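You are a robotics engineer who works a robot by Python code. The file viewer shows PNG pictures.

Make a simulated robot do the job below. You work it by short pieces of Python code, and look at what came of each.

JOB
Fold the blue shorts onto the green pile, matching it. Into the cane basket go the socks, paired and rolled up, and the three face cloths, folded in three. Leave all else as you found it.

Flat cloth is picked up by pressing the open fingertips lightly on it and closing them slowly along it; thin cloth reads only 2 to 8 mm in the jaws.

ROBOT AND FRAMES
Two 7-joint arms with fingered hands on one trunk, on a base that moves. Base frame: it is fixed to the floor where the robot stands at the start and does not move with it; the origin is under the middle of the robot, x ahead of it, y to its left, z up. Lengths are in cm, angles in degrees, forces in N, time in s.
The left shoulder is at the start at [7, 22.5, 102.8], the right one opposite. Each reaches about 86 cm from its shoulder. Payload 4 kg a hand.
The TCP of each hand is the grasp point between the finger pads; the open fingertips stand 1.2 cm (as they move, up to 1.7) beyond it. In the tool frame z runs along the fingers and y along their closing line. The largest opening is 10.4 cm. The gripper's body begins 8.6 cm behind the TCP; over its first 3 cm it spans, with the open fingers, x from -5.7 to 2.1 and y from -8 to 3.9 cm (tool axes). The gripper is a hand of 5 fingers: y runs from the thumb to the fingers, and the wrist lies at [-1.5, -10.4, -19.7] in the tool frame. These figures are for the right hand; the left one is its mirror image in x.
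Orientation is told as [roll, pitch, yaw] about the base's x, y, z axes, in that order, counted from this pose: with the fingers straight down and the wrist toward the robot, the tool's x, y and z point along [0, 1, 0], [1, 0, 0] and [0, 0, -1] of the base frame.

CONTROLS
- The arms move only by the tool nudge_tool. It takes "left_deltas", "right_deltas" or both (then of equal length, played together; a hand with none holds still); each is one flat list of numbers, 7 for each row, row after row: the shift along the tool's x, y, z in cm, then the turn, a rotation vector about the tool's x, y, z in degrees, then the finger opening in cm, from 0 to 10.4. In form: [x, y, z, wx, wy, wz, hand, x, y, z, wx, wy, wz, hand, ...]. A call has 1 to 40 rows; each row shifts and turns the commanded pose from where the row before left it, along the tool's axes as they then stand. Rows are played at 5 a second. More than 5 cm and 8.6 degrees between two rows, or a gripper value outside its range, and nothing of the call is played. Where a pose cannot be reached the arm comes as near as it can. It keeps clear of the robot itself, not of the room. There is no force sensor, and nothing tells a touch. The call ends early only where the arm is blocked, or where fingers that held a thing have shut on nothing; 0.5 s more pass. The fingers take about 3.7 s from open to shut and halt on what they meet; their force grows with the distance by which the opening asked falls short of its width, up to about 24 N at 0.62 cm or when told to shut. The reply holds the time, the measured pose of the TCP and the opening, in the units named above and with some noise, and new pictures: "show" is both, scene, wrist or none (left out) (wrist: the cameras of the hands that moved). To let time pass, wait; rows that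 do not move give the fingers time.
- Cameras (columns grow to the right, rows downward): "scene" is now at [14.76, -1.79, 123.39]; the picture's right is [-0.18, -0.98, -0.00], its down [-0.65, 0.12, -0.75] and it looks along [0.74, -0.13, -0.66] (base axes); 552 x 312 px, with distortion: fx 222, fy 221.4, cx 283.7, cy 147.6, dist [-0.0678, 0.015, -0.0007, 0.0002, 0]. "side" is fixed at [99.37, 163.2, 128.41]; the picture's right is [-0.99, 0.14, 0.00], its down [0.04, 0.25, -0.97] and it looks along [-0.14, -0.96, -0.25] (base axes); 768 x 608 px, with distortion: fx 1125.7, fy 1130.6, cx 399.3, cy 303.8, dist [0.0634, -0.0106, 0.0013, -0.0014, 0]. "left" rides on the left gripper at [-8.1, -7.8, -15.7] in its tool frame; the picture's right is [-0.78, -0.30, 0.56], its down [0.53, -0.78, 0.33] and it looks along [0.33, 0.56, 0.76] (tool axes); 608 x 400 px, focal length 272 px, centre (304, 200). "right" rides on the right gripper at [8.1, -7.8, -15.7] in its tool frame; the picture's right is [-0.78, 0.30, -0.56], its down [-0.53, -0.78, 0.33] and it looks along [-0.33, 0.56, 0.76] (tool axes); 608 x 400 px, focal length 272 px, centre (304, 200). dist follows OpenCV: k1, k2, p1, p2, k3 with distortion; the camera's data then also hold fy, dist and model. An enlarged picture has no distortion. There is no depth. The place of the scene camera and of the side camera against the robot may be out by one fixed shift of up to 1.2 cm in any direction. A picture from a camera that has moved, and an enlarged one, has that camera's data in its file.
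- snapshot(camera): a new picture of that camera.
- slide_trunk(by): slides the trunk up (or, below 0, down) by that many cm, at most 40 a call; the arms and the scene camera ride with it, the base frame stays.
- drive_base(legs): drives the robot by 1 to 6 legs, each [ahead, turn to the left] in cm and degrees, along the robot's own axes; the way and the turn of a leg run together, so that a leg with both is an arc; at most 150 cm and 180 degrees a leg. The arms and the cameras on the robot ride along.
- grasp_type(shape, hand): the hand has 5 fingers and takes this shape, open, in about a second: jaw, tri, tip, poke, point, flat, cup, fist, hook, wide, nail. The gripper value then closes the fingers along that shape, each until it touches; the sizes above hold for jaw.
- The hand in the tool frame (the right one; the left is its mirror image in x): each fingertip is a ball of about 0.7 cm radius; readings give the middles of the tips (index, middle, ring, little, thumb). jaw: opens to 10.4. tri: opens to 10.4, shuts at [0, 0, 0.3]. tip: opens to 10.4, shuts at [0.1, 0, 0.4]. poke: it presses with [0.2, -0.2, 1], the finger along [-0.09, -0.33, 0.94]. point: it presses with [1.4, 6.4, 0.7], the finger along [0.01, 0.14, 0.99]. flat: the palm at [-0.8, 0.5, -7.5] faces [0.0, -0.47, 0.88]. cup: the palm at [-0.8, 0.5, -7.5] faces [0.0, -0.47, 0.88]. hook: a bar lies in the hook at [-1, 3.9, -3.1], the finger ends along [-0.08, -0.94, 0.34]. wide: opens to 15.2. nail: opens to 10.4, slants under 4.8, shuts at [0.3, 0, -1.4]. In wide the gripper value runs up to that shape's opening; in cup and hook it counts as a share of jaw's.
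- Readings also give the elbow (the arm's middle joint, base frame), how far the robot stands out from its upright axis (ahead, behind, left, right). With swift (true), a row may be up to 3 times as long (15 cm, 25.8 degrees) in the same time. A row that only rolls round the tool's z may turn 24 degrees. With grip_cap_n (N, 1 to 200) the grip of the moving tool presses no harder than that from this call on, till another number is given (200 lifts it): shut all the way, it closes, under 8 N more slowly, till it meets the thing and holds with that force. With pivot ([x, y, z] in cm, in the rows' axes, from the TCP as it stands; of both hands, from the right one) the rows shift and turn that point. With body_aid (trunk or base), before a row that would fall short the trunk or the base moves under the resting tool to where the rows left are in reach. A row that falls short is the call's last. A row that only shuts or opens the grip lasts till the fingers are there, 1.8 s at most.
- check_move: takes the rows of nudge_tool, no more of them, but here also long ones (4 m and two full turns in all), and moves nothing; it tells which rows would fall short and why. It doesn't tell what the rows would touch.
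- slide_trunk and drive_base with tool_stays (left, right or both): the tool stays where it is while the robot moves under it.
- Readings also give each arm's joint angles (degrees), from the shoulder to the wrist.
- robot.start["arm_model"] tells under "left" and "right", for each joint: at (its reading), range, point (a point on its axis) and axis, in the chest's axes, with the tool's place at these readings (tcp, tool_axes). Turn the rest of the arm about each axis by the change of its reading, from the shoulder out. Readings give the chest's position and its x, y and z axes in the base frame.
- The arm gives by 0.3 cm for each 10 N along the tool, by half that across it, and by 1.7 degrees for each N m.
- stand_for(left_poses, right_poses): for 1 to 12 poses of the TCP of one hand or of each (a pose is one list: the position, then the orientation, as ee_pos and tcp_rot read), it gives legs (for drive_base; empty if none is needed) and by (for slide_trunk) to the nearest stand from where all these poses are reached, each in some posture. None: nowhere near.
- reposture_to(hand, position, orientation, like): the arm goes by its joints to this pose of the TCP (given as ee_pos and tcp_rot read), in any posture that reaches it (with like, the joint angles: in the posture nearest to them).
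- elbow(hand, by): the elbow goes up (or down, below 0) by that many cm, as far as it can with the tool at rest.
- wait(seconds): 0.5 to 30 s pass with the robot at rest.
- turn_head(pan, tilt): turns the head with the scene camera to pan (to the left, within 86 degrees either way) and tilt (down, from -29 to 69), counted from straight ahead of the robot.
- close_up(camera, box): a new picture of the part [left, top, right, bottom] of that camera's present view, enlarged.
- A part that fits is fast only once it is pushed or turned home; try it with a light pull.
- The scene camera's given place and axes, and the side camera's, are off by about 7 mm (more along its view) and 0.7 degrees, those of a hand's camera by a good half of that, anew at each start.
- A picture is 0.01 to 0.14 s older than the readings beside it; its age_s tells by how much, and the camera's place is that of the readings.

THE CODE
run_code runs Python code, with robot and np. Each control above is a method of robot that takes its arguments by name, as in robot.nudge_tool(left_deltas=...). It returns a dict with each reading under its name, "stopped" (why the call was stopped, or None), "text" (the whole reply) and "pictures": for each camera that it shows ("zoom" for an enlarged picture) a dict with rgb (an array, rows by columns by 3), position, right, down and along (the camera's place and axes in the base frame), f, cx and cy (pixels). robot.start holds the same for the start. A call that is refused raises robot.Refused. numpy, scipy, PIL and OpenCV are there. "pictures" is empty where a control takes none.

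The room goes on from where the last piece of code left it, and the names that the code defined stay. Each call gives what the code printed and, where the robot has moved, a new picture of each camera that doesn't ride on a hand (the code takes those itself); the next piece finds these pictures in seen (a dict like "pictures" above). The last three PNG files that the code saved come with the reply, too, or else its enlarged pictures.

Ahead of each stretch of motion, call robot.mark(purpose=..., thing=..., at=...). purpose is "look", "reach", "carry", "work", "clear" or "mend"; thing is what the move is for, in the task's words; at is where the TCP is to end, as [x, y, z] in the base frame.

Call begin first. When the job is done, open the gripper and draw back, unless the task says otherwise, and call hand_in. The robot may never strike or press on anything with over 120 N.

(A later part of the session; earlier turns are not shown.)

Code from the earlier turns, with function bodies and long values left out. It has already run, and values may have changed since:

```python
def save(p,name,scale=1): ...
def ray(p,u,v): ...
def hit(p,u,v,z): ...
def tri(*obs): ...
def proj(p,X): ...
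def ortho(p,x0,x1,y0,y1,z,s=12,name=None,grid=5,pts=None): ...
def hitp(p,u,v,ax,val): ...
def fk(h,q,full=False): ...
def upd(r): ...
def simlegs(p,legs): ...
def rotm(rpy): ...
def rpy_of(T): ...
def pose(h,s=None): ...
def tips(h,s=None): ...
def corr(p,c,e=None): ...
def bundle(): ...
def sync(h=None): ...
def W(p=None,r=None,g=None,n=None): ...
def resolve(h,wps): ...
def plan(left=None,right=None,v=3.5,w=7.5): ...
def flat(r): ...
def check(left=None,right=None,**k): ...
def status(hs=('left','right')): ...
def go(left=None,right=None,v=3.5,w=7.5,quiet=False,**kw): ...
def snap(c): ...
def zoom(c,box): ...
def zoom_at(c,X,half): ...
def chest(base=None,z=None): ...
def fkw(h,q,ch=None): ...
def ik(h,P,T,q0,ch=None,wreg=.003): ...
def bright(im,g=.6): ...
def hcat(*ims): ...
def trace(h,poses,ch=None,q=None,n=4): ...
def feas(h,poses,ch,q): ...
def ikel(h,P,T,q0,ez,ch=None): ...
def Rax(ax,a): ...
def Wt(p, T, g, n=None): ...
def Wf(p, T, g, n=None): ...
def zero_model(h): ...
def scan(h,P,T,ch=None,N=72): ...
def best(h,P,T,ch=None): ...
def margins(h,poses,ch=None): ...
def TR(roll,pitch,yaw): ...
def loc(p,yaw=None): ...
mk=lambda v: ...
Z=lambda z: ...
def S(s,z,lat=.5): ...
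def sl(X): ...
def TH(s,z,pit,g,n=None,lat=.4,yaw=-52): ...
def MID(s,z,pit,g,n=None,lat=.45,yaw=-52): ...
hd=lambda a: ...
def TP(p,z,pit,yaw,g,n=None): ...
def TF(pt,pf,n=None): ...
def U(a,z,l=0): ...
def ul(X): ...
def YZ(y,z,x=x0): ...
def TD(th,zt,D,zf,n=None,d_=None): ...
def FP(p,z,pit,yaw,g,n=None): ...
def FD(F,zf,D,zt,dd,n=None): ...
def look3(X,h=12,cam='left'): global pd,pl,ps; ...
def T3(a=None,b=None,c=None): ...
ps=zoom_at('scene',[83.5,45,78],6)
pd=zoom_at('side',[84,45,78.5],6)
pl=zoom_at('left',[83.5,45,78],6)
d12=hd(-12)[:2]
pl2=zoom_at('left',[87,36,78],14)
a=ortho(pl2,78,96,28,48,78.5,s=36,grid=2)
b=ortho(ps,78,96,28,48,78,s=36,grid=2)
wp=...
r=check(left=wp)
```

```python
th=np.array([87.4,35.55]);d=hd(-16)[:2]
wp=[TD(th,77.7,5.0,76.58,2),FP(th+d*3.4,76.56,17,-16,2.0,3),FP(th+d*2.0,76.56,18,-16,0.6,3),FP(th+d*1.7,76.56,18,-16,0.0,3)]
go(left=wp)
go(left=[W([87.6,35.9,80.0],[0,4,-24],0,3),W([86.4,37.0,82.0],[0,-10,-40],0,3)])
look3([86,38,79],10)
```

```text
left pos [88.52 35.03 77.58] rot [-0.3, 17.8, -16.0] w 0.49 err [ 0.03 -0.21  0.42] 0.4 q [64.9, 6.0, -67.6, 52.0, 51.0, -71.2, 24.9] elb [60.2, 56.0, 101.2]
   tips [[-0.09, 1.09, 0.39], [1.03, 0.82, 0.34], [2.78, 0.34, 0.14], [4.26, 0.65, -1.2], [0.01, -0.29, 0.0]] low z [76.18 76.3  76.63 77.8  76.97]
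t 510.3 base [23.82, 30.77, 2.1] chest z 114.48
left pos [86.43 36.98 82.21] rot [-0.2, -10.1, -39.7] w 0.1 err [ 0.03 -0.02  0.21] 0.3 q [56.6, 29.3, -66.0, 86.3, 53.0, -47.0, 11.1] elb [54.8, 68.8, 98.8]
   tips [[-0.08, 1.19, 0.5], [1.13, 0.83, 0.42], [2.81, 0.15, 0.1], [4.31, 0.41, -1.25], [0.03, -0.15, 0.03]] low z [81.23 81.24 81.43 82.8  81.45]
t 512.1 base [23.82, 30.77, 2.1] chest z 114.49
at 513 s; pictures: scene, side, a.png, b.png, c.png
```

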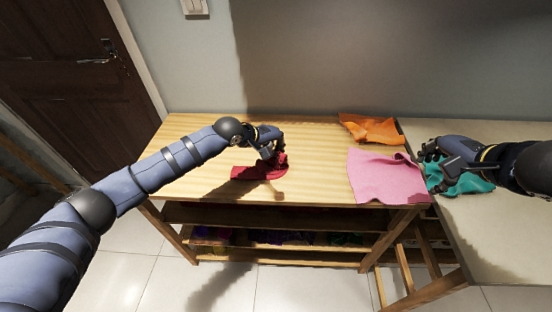

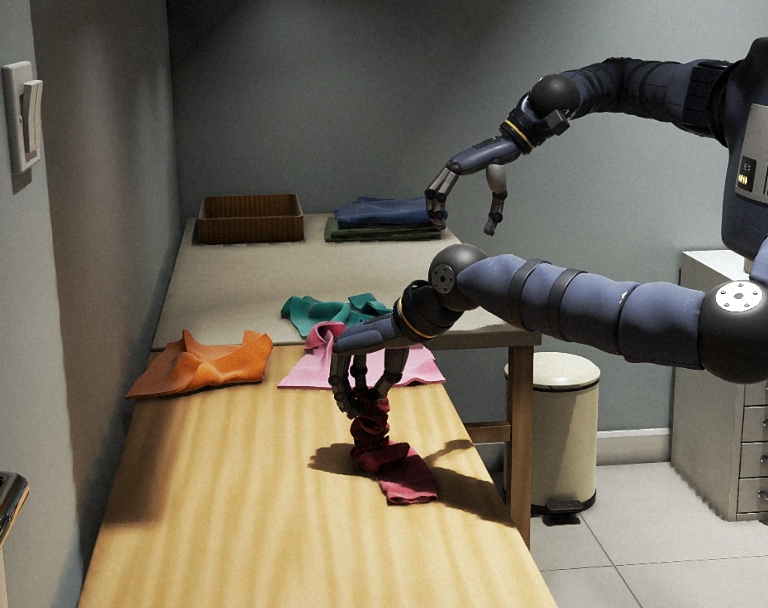

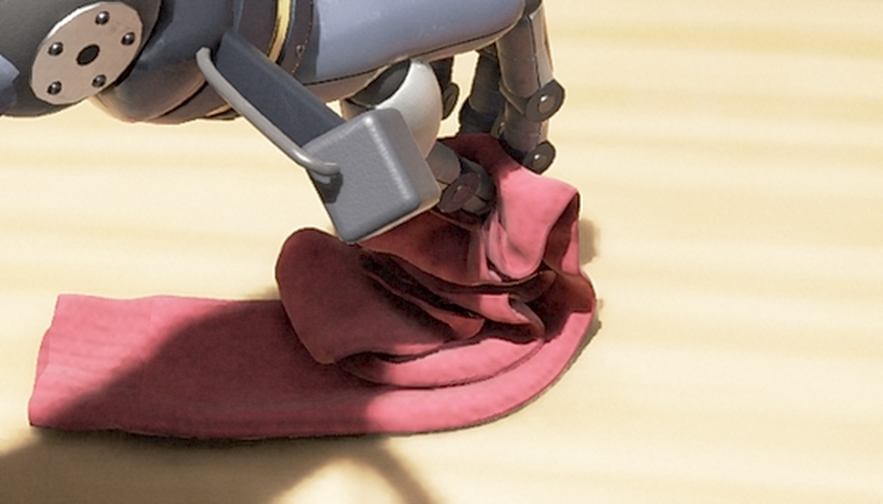

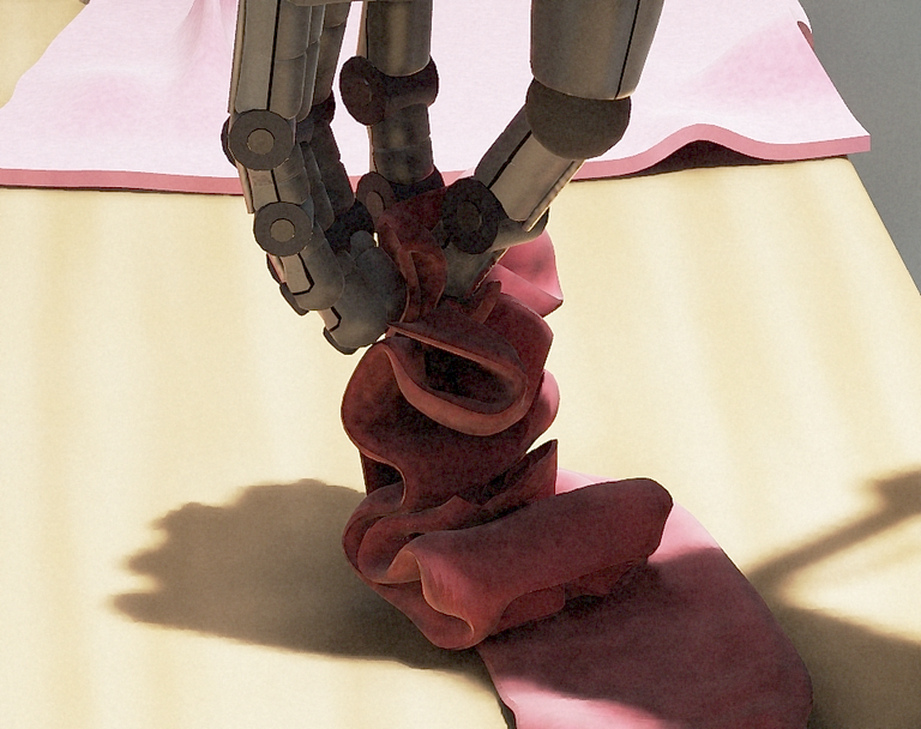

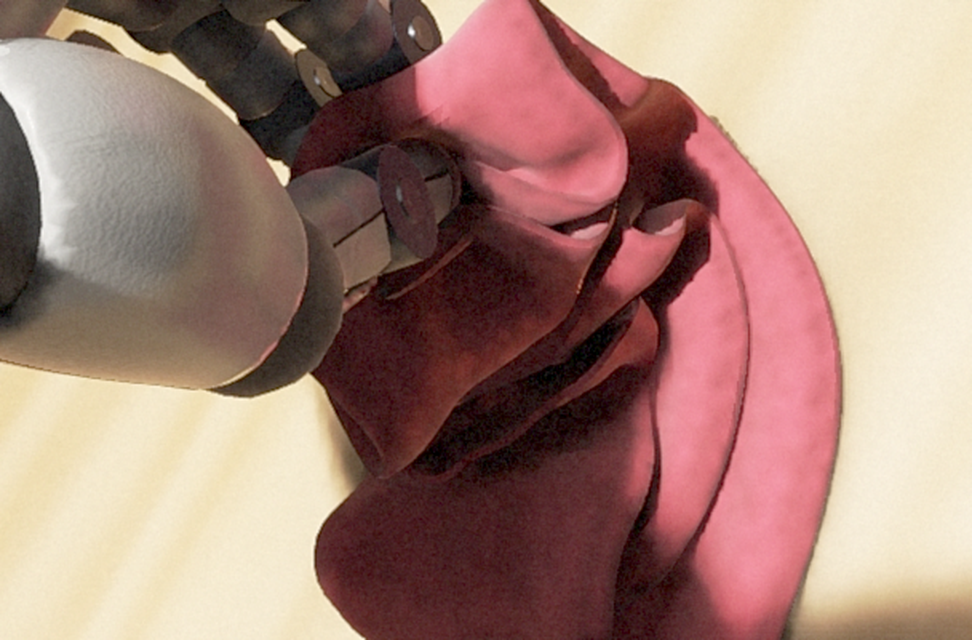

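```python
robot.mark(purpose='mend',thing='socks',at=[85.6,37.6,81])
F=np.array([87.3,36.2]);dd=hd(-42)[:2]
wp=[FD(F,80.6,1.6,80.7,dd,2),FD(F,80.2,5.2,82.0,dd,6)]
go(left=wp)
look3([86,38,79],9)
```

```text
left pos [85.48 37.76 81.61] rot [-0.3, 19.1, -42.0] w 3.8 err [ 0.03 -0.1   0.18] 0.3 q [69.0, 15.2, -71.8, 64.2, 66.2, -74.0, 1.6] elb [60.2, 61.2, 103.5]
   tips [[-0.57, 2.7, 0.38], [1.15, 2.72, 0.39], [2.84, 2.84, 0.07], [4.32, 2.89, -1.25], [0.01, -2.79, 0.29]] low z [79.67 79.65 79.9  81.12 81.55]
t 515.3 base [23.82, 30.77, 2.1] chest z 114.49
at 515 s; pictures: scene, side, a.png, b.png, c.png
```

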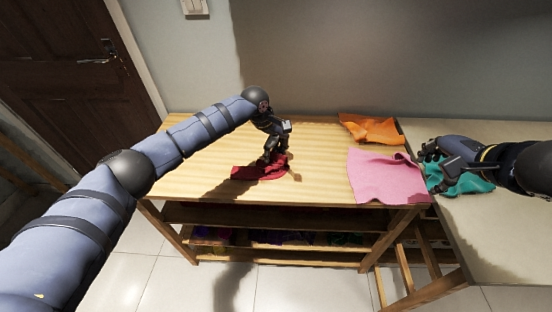

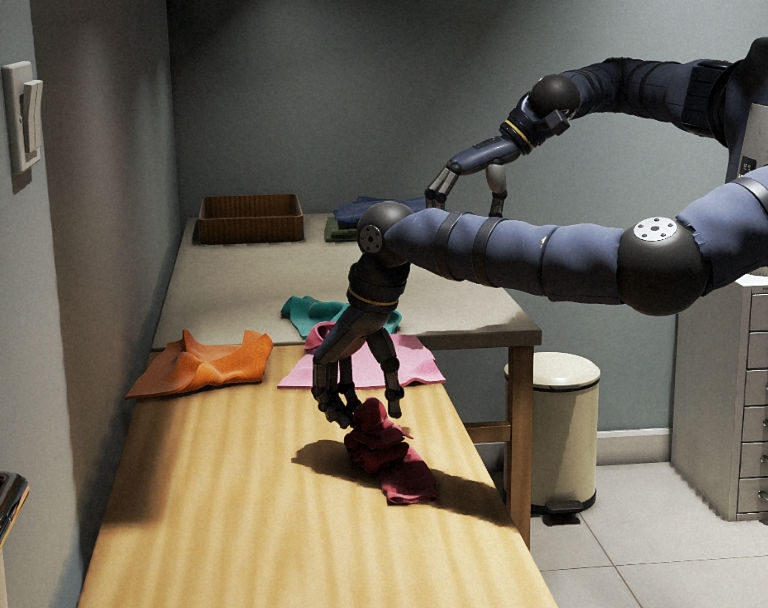

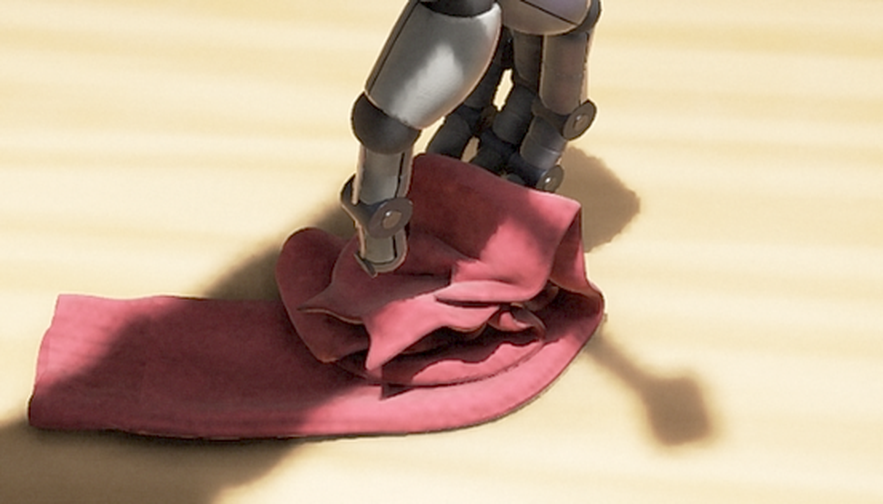

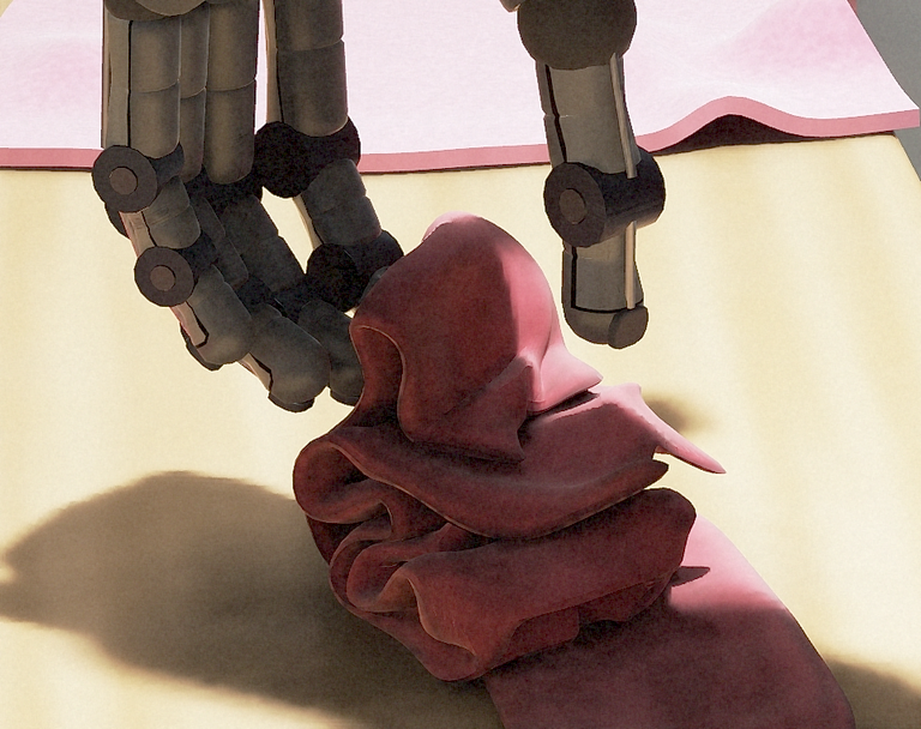

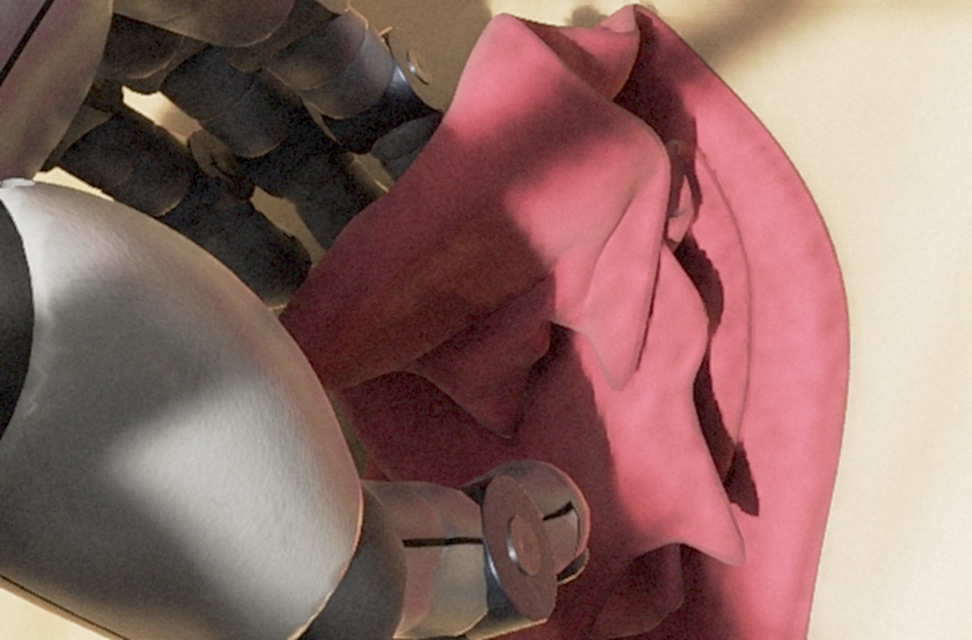

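```python
print('upper near tip',T3((372,372),(723,471),(740,560)))
print('upper far tip',T3((300,308),(667,465),None))
print('lower near tip',T3((437,298),(600,378),(620,388)))
print('lower far tip',T3(None,(528,362),(508,437)))
print('lower U outer',T3((580,205),None,(502,17)))
print('lower U inner',T3((420,157),(365,322),None))
print('base outer',T3((603,312),None,(635,8)))
print('nose near',T3((322,358),(690,500),None))
print('nose far',T3((290,235),(425,600),None))
print('upper U inner',[hit(pd,297/1.2,470/1.2,z).round(1) for z in (78,78.5,79,79.5)])
print(tips('left').round(1))
```

```text
upper near tip (array([81.27, 40.07, 78.35]), [0.09, 0.04, 0.1])
upper far tip (array([82.73, 42.52, 79.58]), [0.07, 0.07])
lower near tip (array([83.4 , 38.02, 79.64]), [0.07, 0.05, 0.09])
lower far tip (array([84.77, 39.13, 80.44]), [0.12, 0.12])
lower U outer (array([86.16, 33.33, 81.3 ]), [0.04, 0.04])
lower U inner (array([88.04, 38.86, 81.42]), [0.05, 0.05])
base outer (array([86.22, 32.49, 75.62]), [0.0, 0.0])
nose near (array([81.96, 41.7 , 78.34]), [0.2, 0.2])
nose far (array([87.52, 43.68, 77.68]), [0.13, 0.13])
upper U inner [array([89.3, 37.8, 78. ]), array([89.4, 39. , 78.5]), array([89.5, 40.3, 79. ]), array([89.6, 41.6, 79.5])]
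[[86.9 35.7 80.4]
 [88.1 37.  80.3]
 [89.4 38.1 80.6]
 [90.7 38.9 81.8]
 [83.5 39.6 82.2]]
at 515 s; pictures: none, as the robot has not moved
```

```python
robot.mark(purpose='work',thing='socks',at=[84.6,40.6,80.5])
wp=[TF([83.6,39.0,80.55],[87.6,35.9,80.2],2),TF([85.0,37.9,80.45],[87.3,36.1,80.3],4),W([86.25,36.95,80.75],[0,0,-40],0,4)]
go(left=wp)
go(left=[W([85.9,37.7,82.2],[0,-14,-48],0,2),W([85.0,39.8,82.3],[0,-30,-60],0,3),W([84.4,41.2,81.2],[0,-42,-68],0,3)])
look3([85,40,79],10)
```

```text
left pos [86.32 36.96 80.89] rot [-0.2, 0.2, -39.8] w 0.59 err [0.07 0.01 0.14] 0.3 q [61.8, 24.8, -70.0, 79.2, 58.3, -55.3, 9.3] elb [57.0, 66.5, 100.5]
   tips [[-0.79, 1.06, 0.48], [1.12, 0.83, 0.15], [2.82, 0.59, 0.04], [4.31, 0.83, -1.27], [-0.21, -0.26, 0.02]] low z [79.71 80.03 80.14 81.44 80.17]
t 517.8 base [23.82, 30.77, 2.1] chest z 114.46
left pos [84.41 41.16 81.4 ] rot [-0.4, -42.3, -67.4] w 0.2 err [ 0.01 -0.04  0.2 ] 0.5 q [36.6, 30.4, -40.0, 70.1, 122.6, -49.5, -84.5] elb [48.1, 69.6, 92.0]
   tips [[-0.08, 1.17, 0.38], [1.19, 0.57, 0.27], [2.79, 0.43, 0.01], [4.36, 0.54, -1.17], [0.07, -0.19, 0.08]] low z [81.21 80.88 80.97 81.91 80.51]
t 519.8 base [23.82, 30.77, 2.1] chest z 114.47
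at 521 s; pictures: scene, side, a.png, b.png, c.png
```

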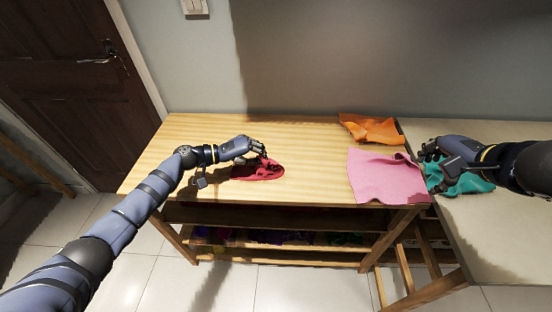

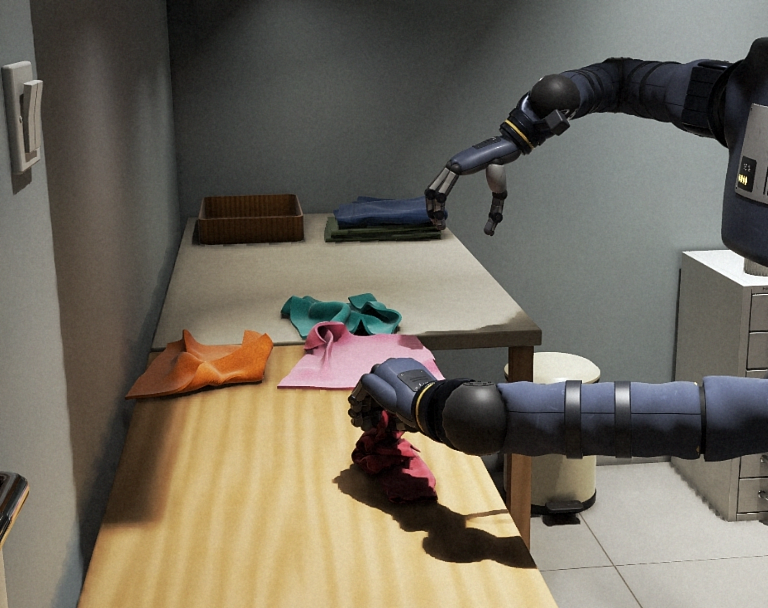

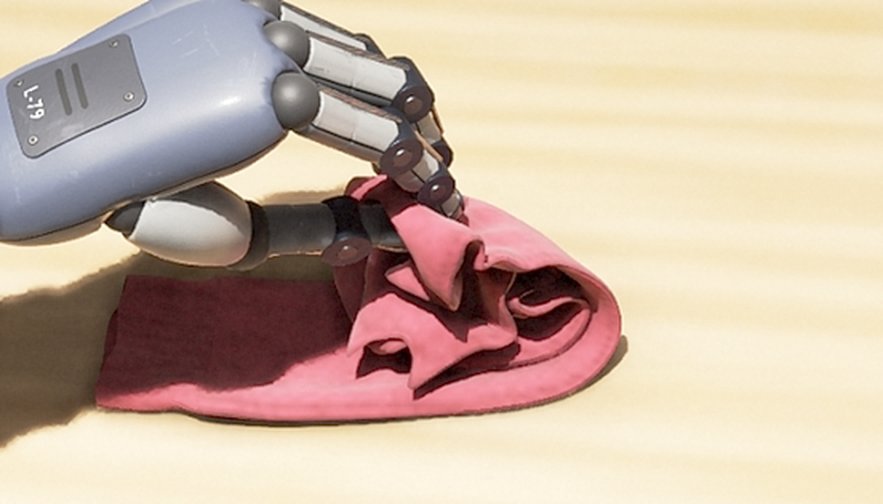

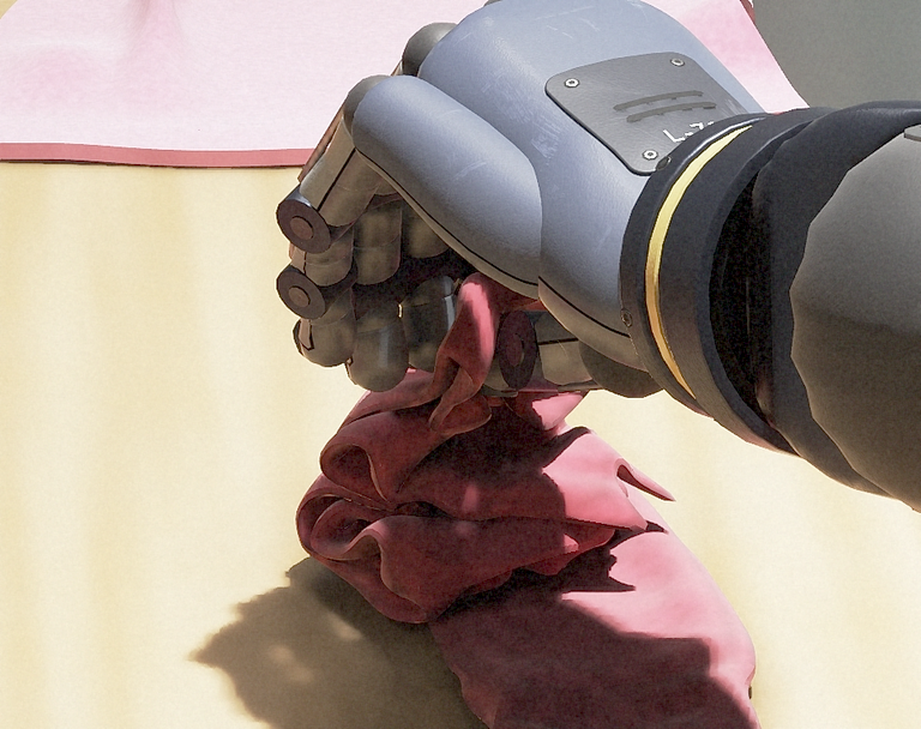

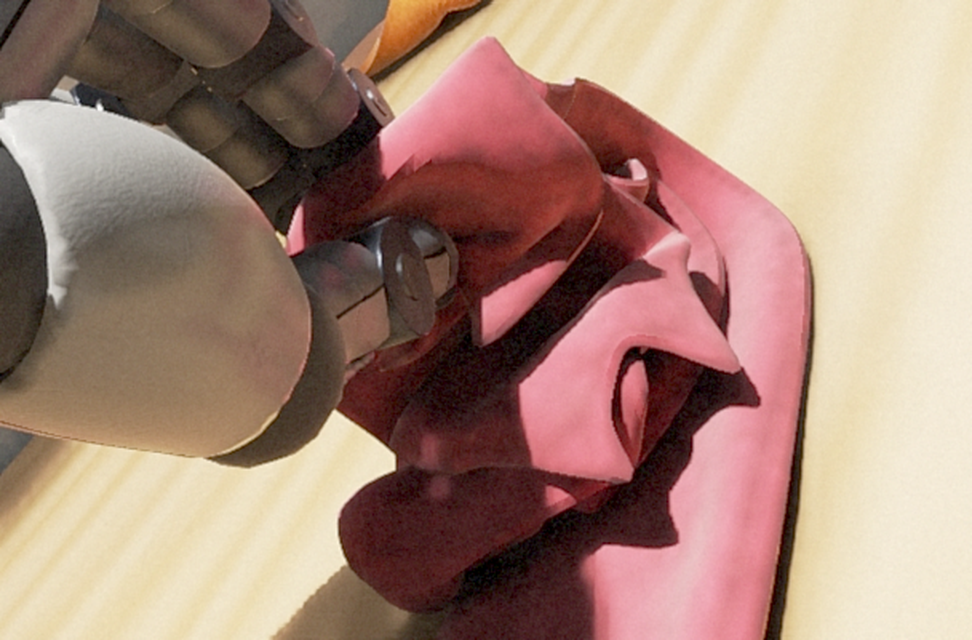

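```python
go(left=[W([83.9,42.8,80.9],[0,-44,-72],0,2),W([83.7,43.2,79.7],[0,-44,-72],0,2)])
look3([84,41,78.5],10)
```

```text
left pos [83.73 43.14 79.82] rot [-0.4, -44.2, -71.7] w 0.2 err [ 0.03 -0.06  0.12] 0.4 q [36.5, 28.9, -37.2, 62.2, 126.2, -59.3, -92.4] elb [48.4, 68.9, 91.7]
   tips [[-0.08, 1.17, 0.38], [1.19, 0.57, 0.27], [2.79, 0.43, 0.01], [4.36, 0.54, -1.17], [0.07, -0.19, 0.08]] low z [79.66 79.32 79.4  80.31 78.93]
t 521.8 base [23.82, 30.77, 2.1] chest z 114.46
at 523 s; pictures: scene, side, a.png, b.png, c.png
```

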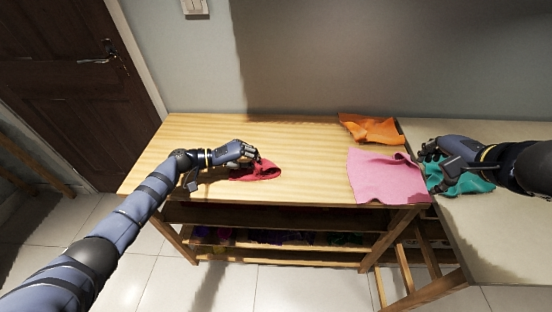

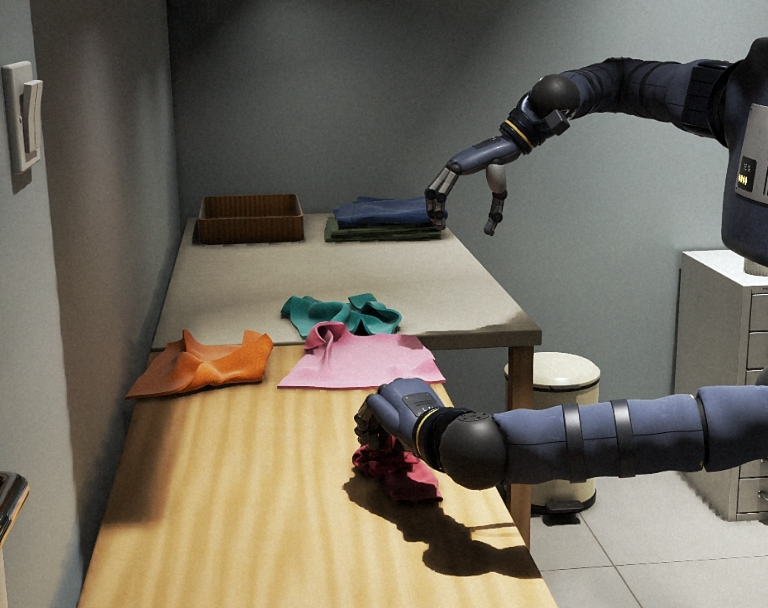

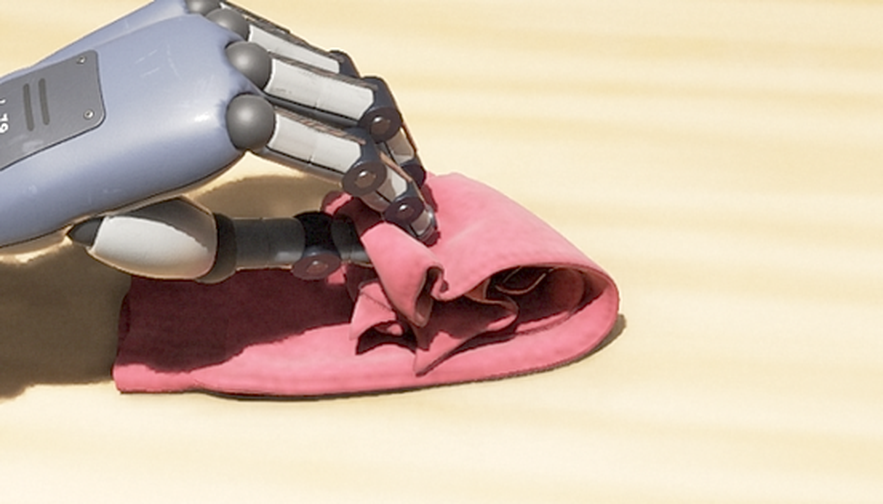

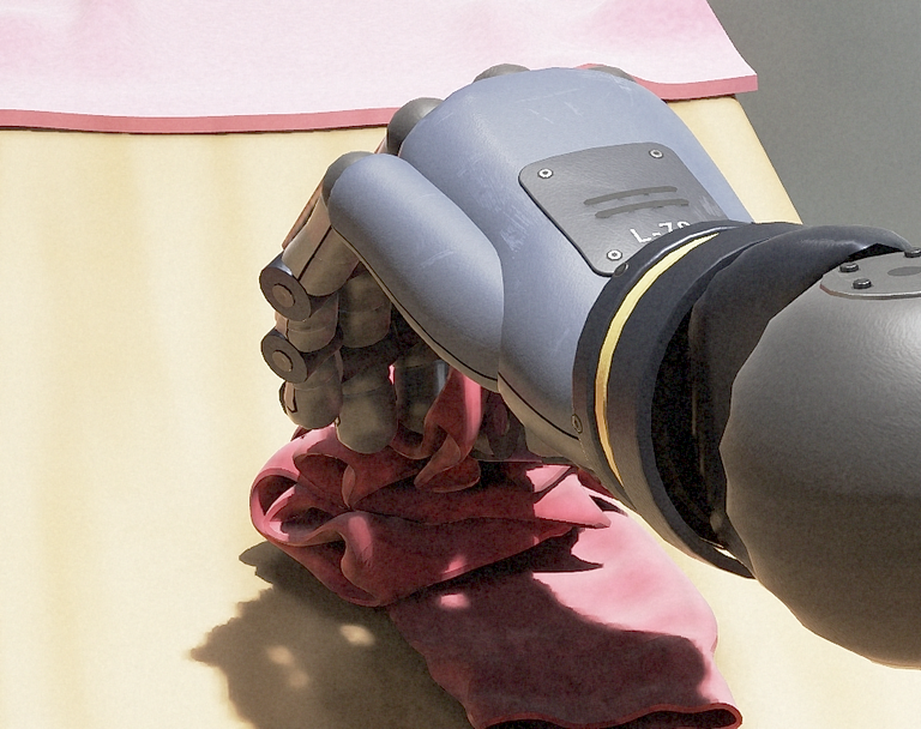

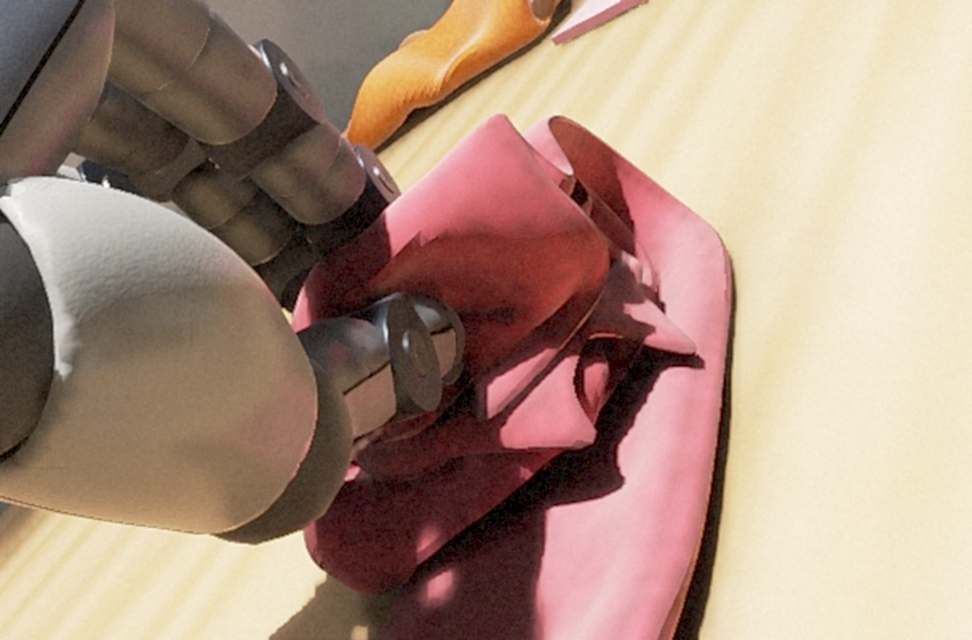

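```python
F=np.array([84.0,42.3]);dd=hd(-74)[:2]
wp=[FD(F,79.6,2.8,79.0,dd,4),FD(F,79.0,5.6,79.0,dd,5),FD(F,78.9,6.0,80.8,dd,3)]
go(left=wp)
look3([84,42,78.5],10)
```

```text
left pos [83.23 45.   80.35] rot [-0.1, 17.6, -74.1] w 4.72 err [ 0.03 -0.08  0.17] 0.1 q [69.1, 26.2, -75.3, 69.0, 82.5, -72.2, -37.4] elb [58.2, 67.2, 104.1]
   tips [[-0.55, 3.14, 0.39], [1.08, 3.06, 0.44], [2.8, 3.27, 0.03], [4.22, 3.38, -1.13], [-0.07, -3.23, 0.33]] low z [78.33 78.3  78.63 79.7  80.31]
t 527.9 base [23.81, 30.77, 2.1] chest z 114.46
at 528 s; pictures: scene, side, a.png, b.png, c.png
```

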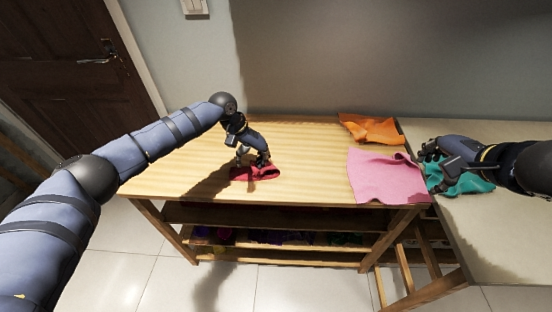

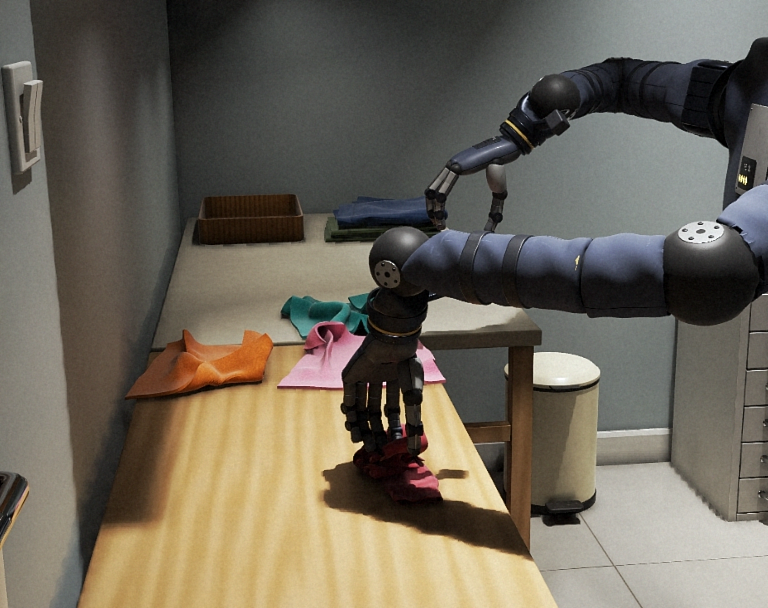

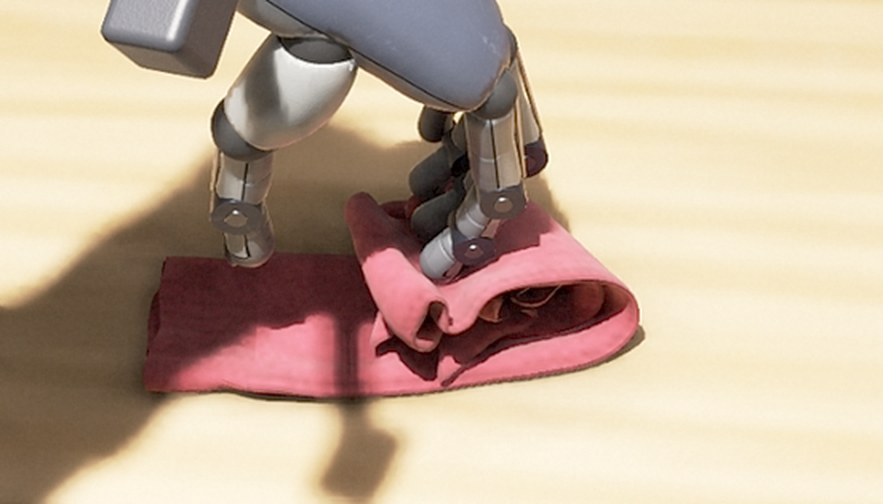

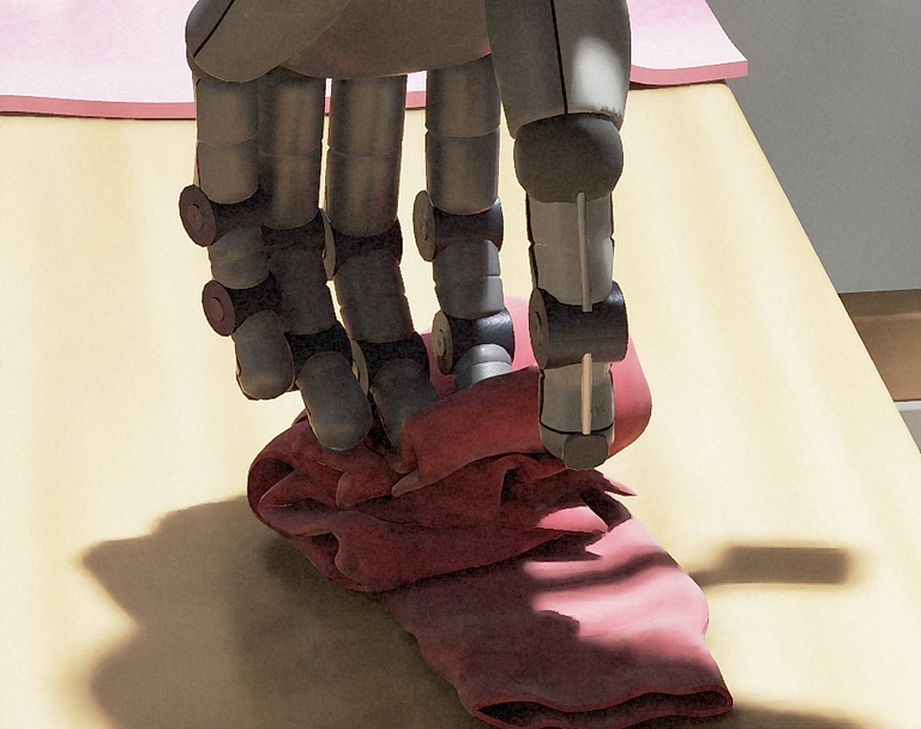

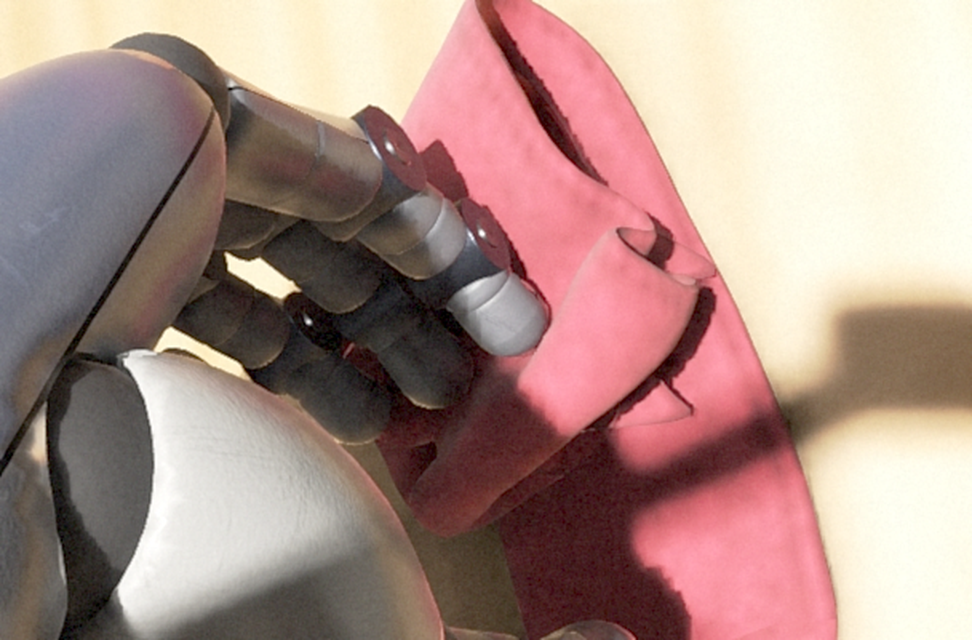

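```python
print('back outer',T3((636,305),None,(490,0)), [hit(ps,638/1.6,312/1.6,z).round(1) for z in (76.8,77.5)])
print('back inner',[hit(pd,249/1.2,485/1.2,z).round(1) for z in (77,77.5,78)])
print('hairpin near',T3((425,350),(648,400),(695,290)))
print('hairpin far',T3((352,197),(415,425),(440,530)))
print('upper tips',T3((443,384),(633,494),(715,272)),T3((377,353),(608,530),(692,413)))
print('nose far',[hit(pd,365/1.2,588/1.2,z).round(1) for z in (76.3,76.8)])
print('cuff',[hit(pd,u/1.2,v/1.2,76.3).round(1) for u,v in [(470,712),(730,705)]])
print(tips('left').round(1))
a=ortho(ps,74,94,30,56,77.3,s=30,grid=2);save(bright(a),'a.png')
```

```text
back outer (array([83.01, 35.58, 77.19]), [0.03, 0.03]) [array([83. , 35.5, 76.8]), array([82.4, 35.5, 77.5])]
back inner [array([88.6, 41.7, 77. ]), array([88.7, 42.9, 77.5]), array([88.8, 44.1, 78. ])]
hairpin near (array([79.99, 42.4 , 78.58]), [0.19, 0.11, 0.18])
hairpin far (array([85.35, 45.38, 79.61]), [0.06, 0.08, 0.13])
upper tips (array([80.24, 41.93, 76.3 ]), [0.1, 0.05, 0.07]) (array([81.23, 44.32, 76.54]), [0.07, 0.05, 0.1])
nose far [array([86.6, 46. , 76.3]), array([86.7, 47.1, 76.8])]
cuff [array([85.2, 52.5, 76.3]), array([80. , 52.9, 76.3])]
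[[83.5 42.1 79. ]
 [85.  42.6 79. ]
 [86.8 42.8 79.3]
 [88.3 42.7 80.4]
 [82.3 48.  81. ]]
at 528 s; pictures: a.png
```

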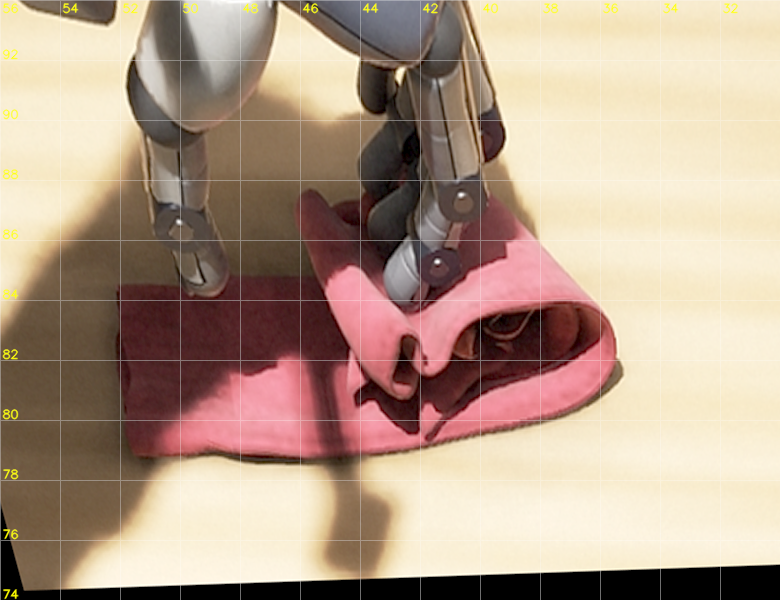

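```python
robot.mark(purpose='reach',thing='socks',at=[84.5,40.7,78.3])
th=np.array([83.7,41.7]);d=hd(-52)[:2]
wp=[TF([82.6,44.6,81.2],[84.5,41.4,80.0],4),TD(th,80.5,4.2,80.5,2),TD(th,79.2,6.2,79.0,4),TD(th,78.8,6.3,76.62,3),TD(th,78.6,4.2,76.58,4),TD(th,78.45,2.7,76.58,3)]
r=check(left=wp)
if 'short' not in r['text']: go(left=wp)
look3([84.5,41,78.5],10)
```

```text
21 rows: every row is in reach
left fingertips at the last pose, as now bent (base frame): [[85.6, 38.2, 75.9], [87.0, 39.2, 75.9], [88.5, 40.0, 76.1], [90.1, 40.2, 77.0], [82.9, 42.6, 79.6]]
left pos [84.71 40.35 78.03] rot [-0.3, 34.9, -52.1] w 1.72 err [ 0.06 -0.13  0.23] 0.3 q [72.8, 5.3, -81.5, 43.2, 74.2, -80.2, -16.3] elb [61.7, 55.6, 105.0]
   tips [[-0.56, 1.38, 0.29], [1.09, 1.47, 0.24], [2.66, 1.23, 0.06], [4.29, 1.35, -1.27], [-0.15, -0.93, 0.07]] low z [76.31 76.29 76.57 77.58 77.81]
t 533.0 base [23.82, 30.77, 2.1] chest z 114.42
at 533 s; pictures: scene, side, a.png, b.png, c.png
```

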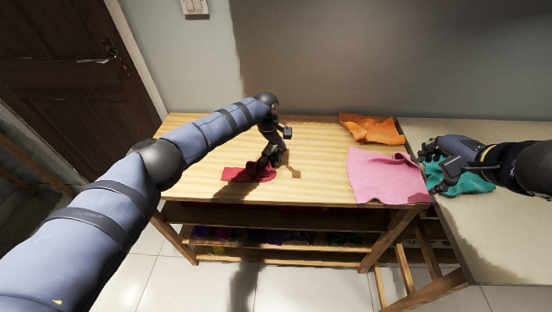

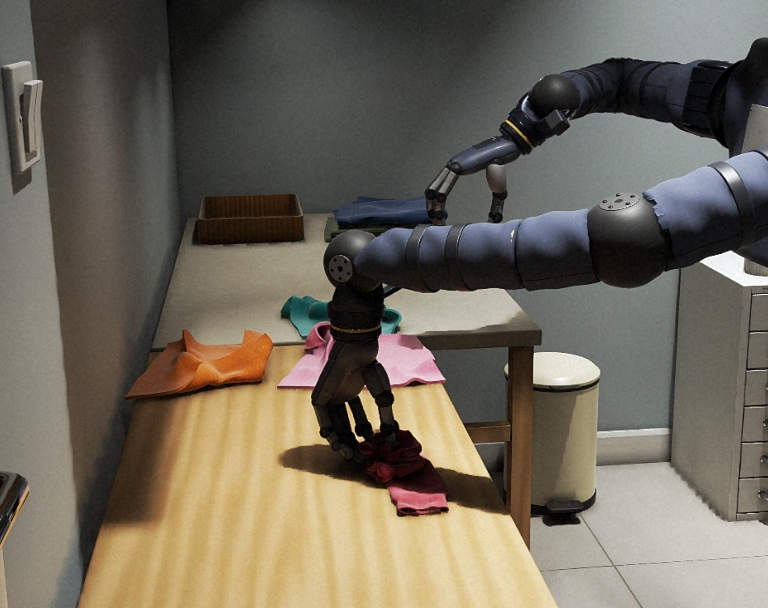

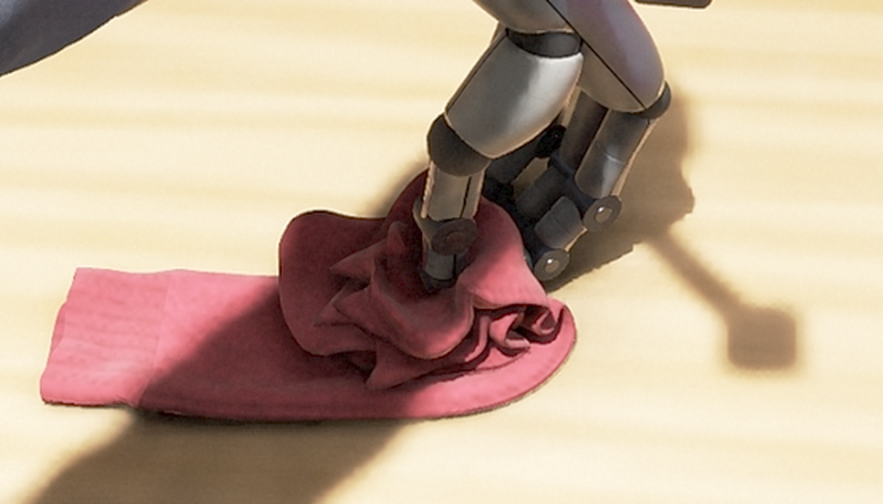

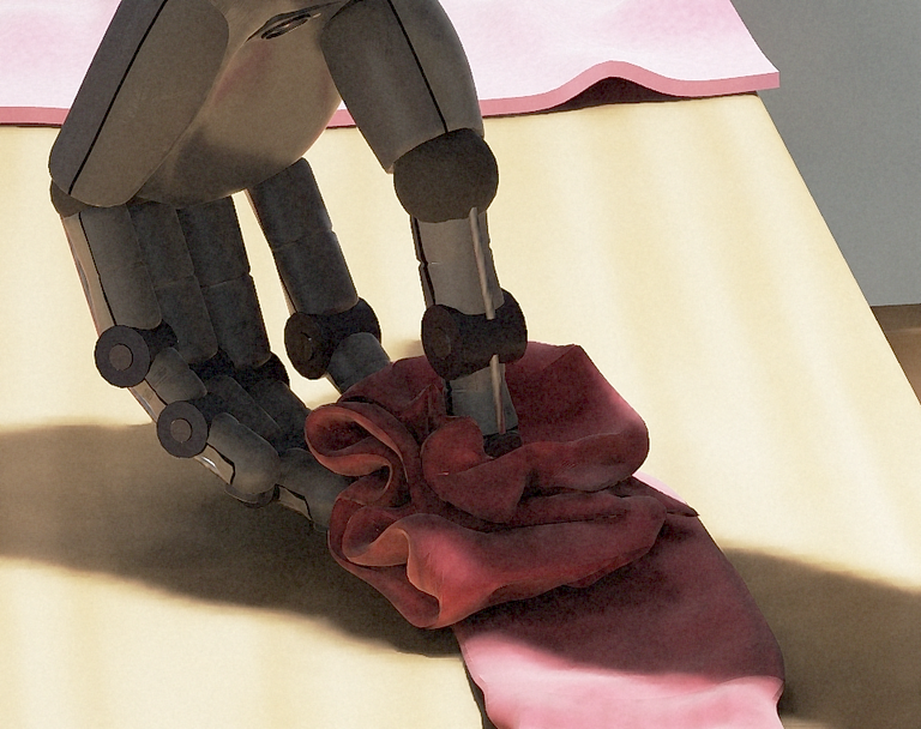

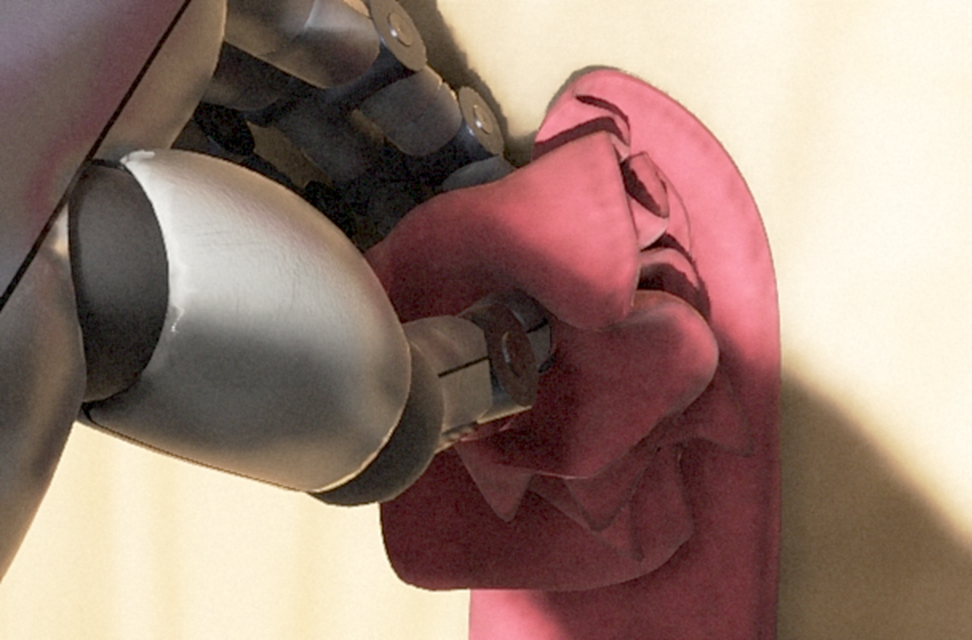

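```python
robot.mark(purpose='carry',thing='socks',at=[83,43,83])
go(left=[W([84.4,40.75,77.9],[0,36,-52],0.0,5)],grip_cap_n=7)
go(left=[W([84.1,41.4,80.0],[0,22,-52],0,3),W([83.2,43.0,82.2],[0,6,-54],0,3)])
look3([83,44,79],10)
```

```text
left pos [84.39 40.68 77.98] rot [0.0, 36.0, -51.9] w 1.39 err [-0.01 -0.07  0.08] 0.1 q [72.8, 5.5, -81.9, 43.7, 73.8, -81.1, -15.8] elb [61.6, 55.7, 104.9]
   tips [[-0.54, 1.33, 0.29], [1.17, 1.31, 0.34], [2.68, 0.81, -0.02], [4.34, 1.15, -1.16], [-0.02, -1.09, 0.28]] low z [76.26 76.23 76.82 77.54 77.69]
t 534.7 base [23.81, 30.77, 2.1] chest z 114.42
left pos [83.16 42.93 82.3 ] rot [-0.2, 6.0, -54.1] w 1.39 err [-0.04 -0.07  0.1 ] 0.2 q [65.9, 33.1, -72.6, 82.2, 75.8, -60.4, -11.7] elb [55.9, 70.7, 103.3]
   tips [[-0.65, 1.29, 0.36], [1.09, 1.34, 0.44], [2.68, 0.81, -0.02], [4.34, 1.15, -1.16], [-0.02, -1.0, 0.2]] low z [81.11 81.02 81.53 82.62 81.51]
t 536.4 base [23.82, 30.77, 2.1] chest z 114.43
at 536 s; pictures: scene, side, a.png, b.png, c.png
```

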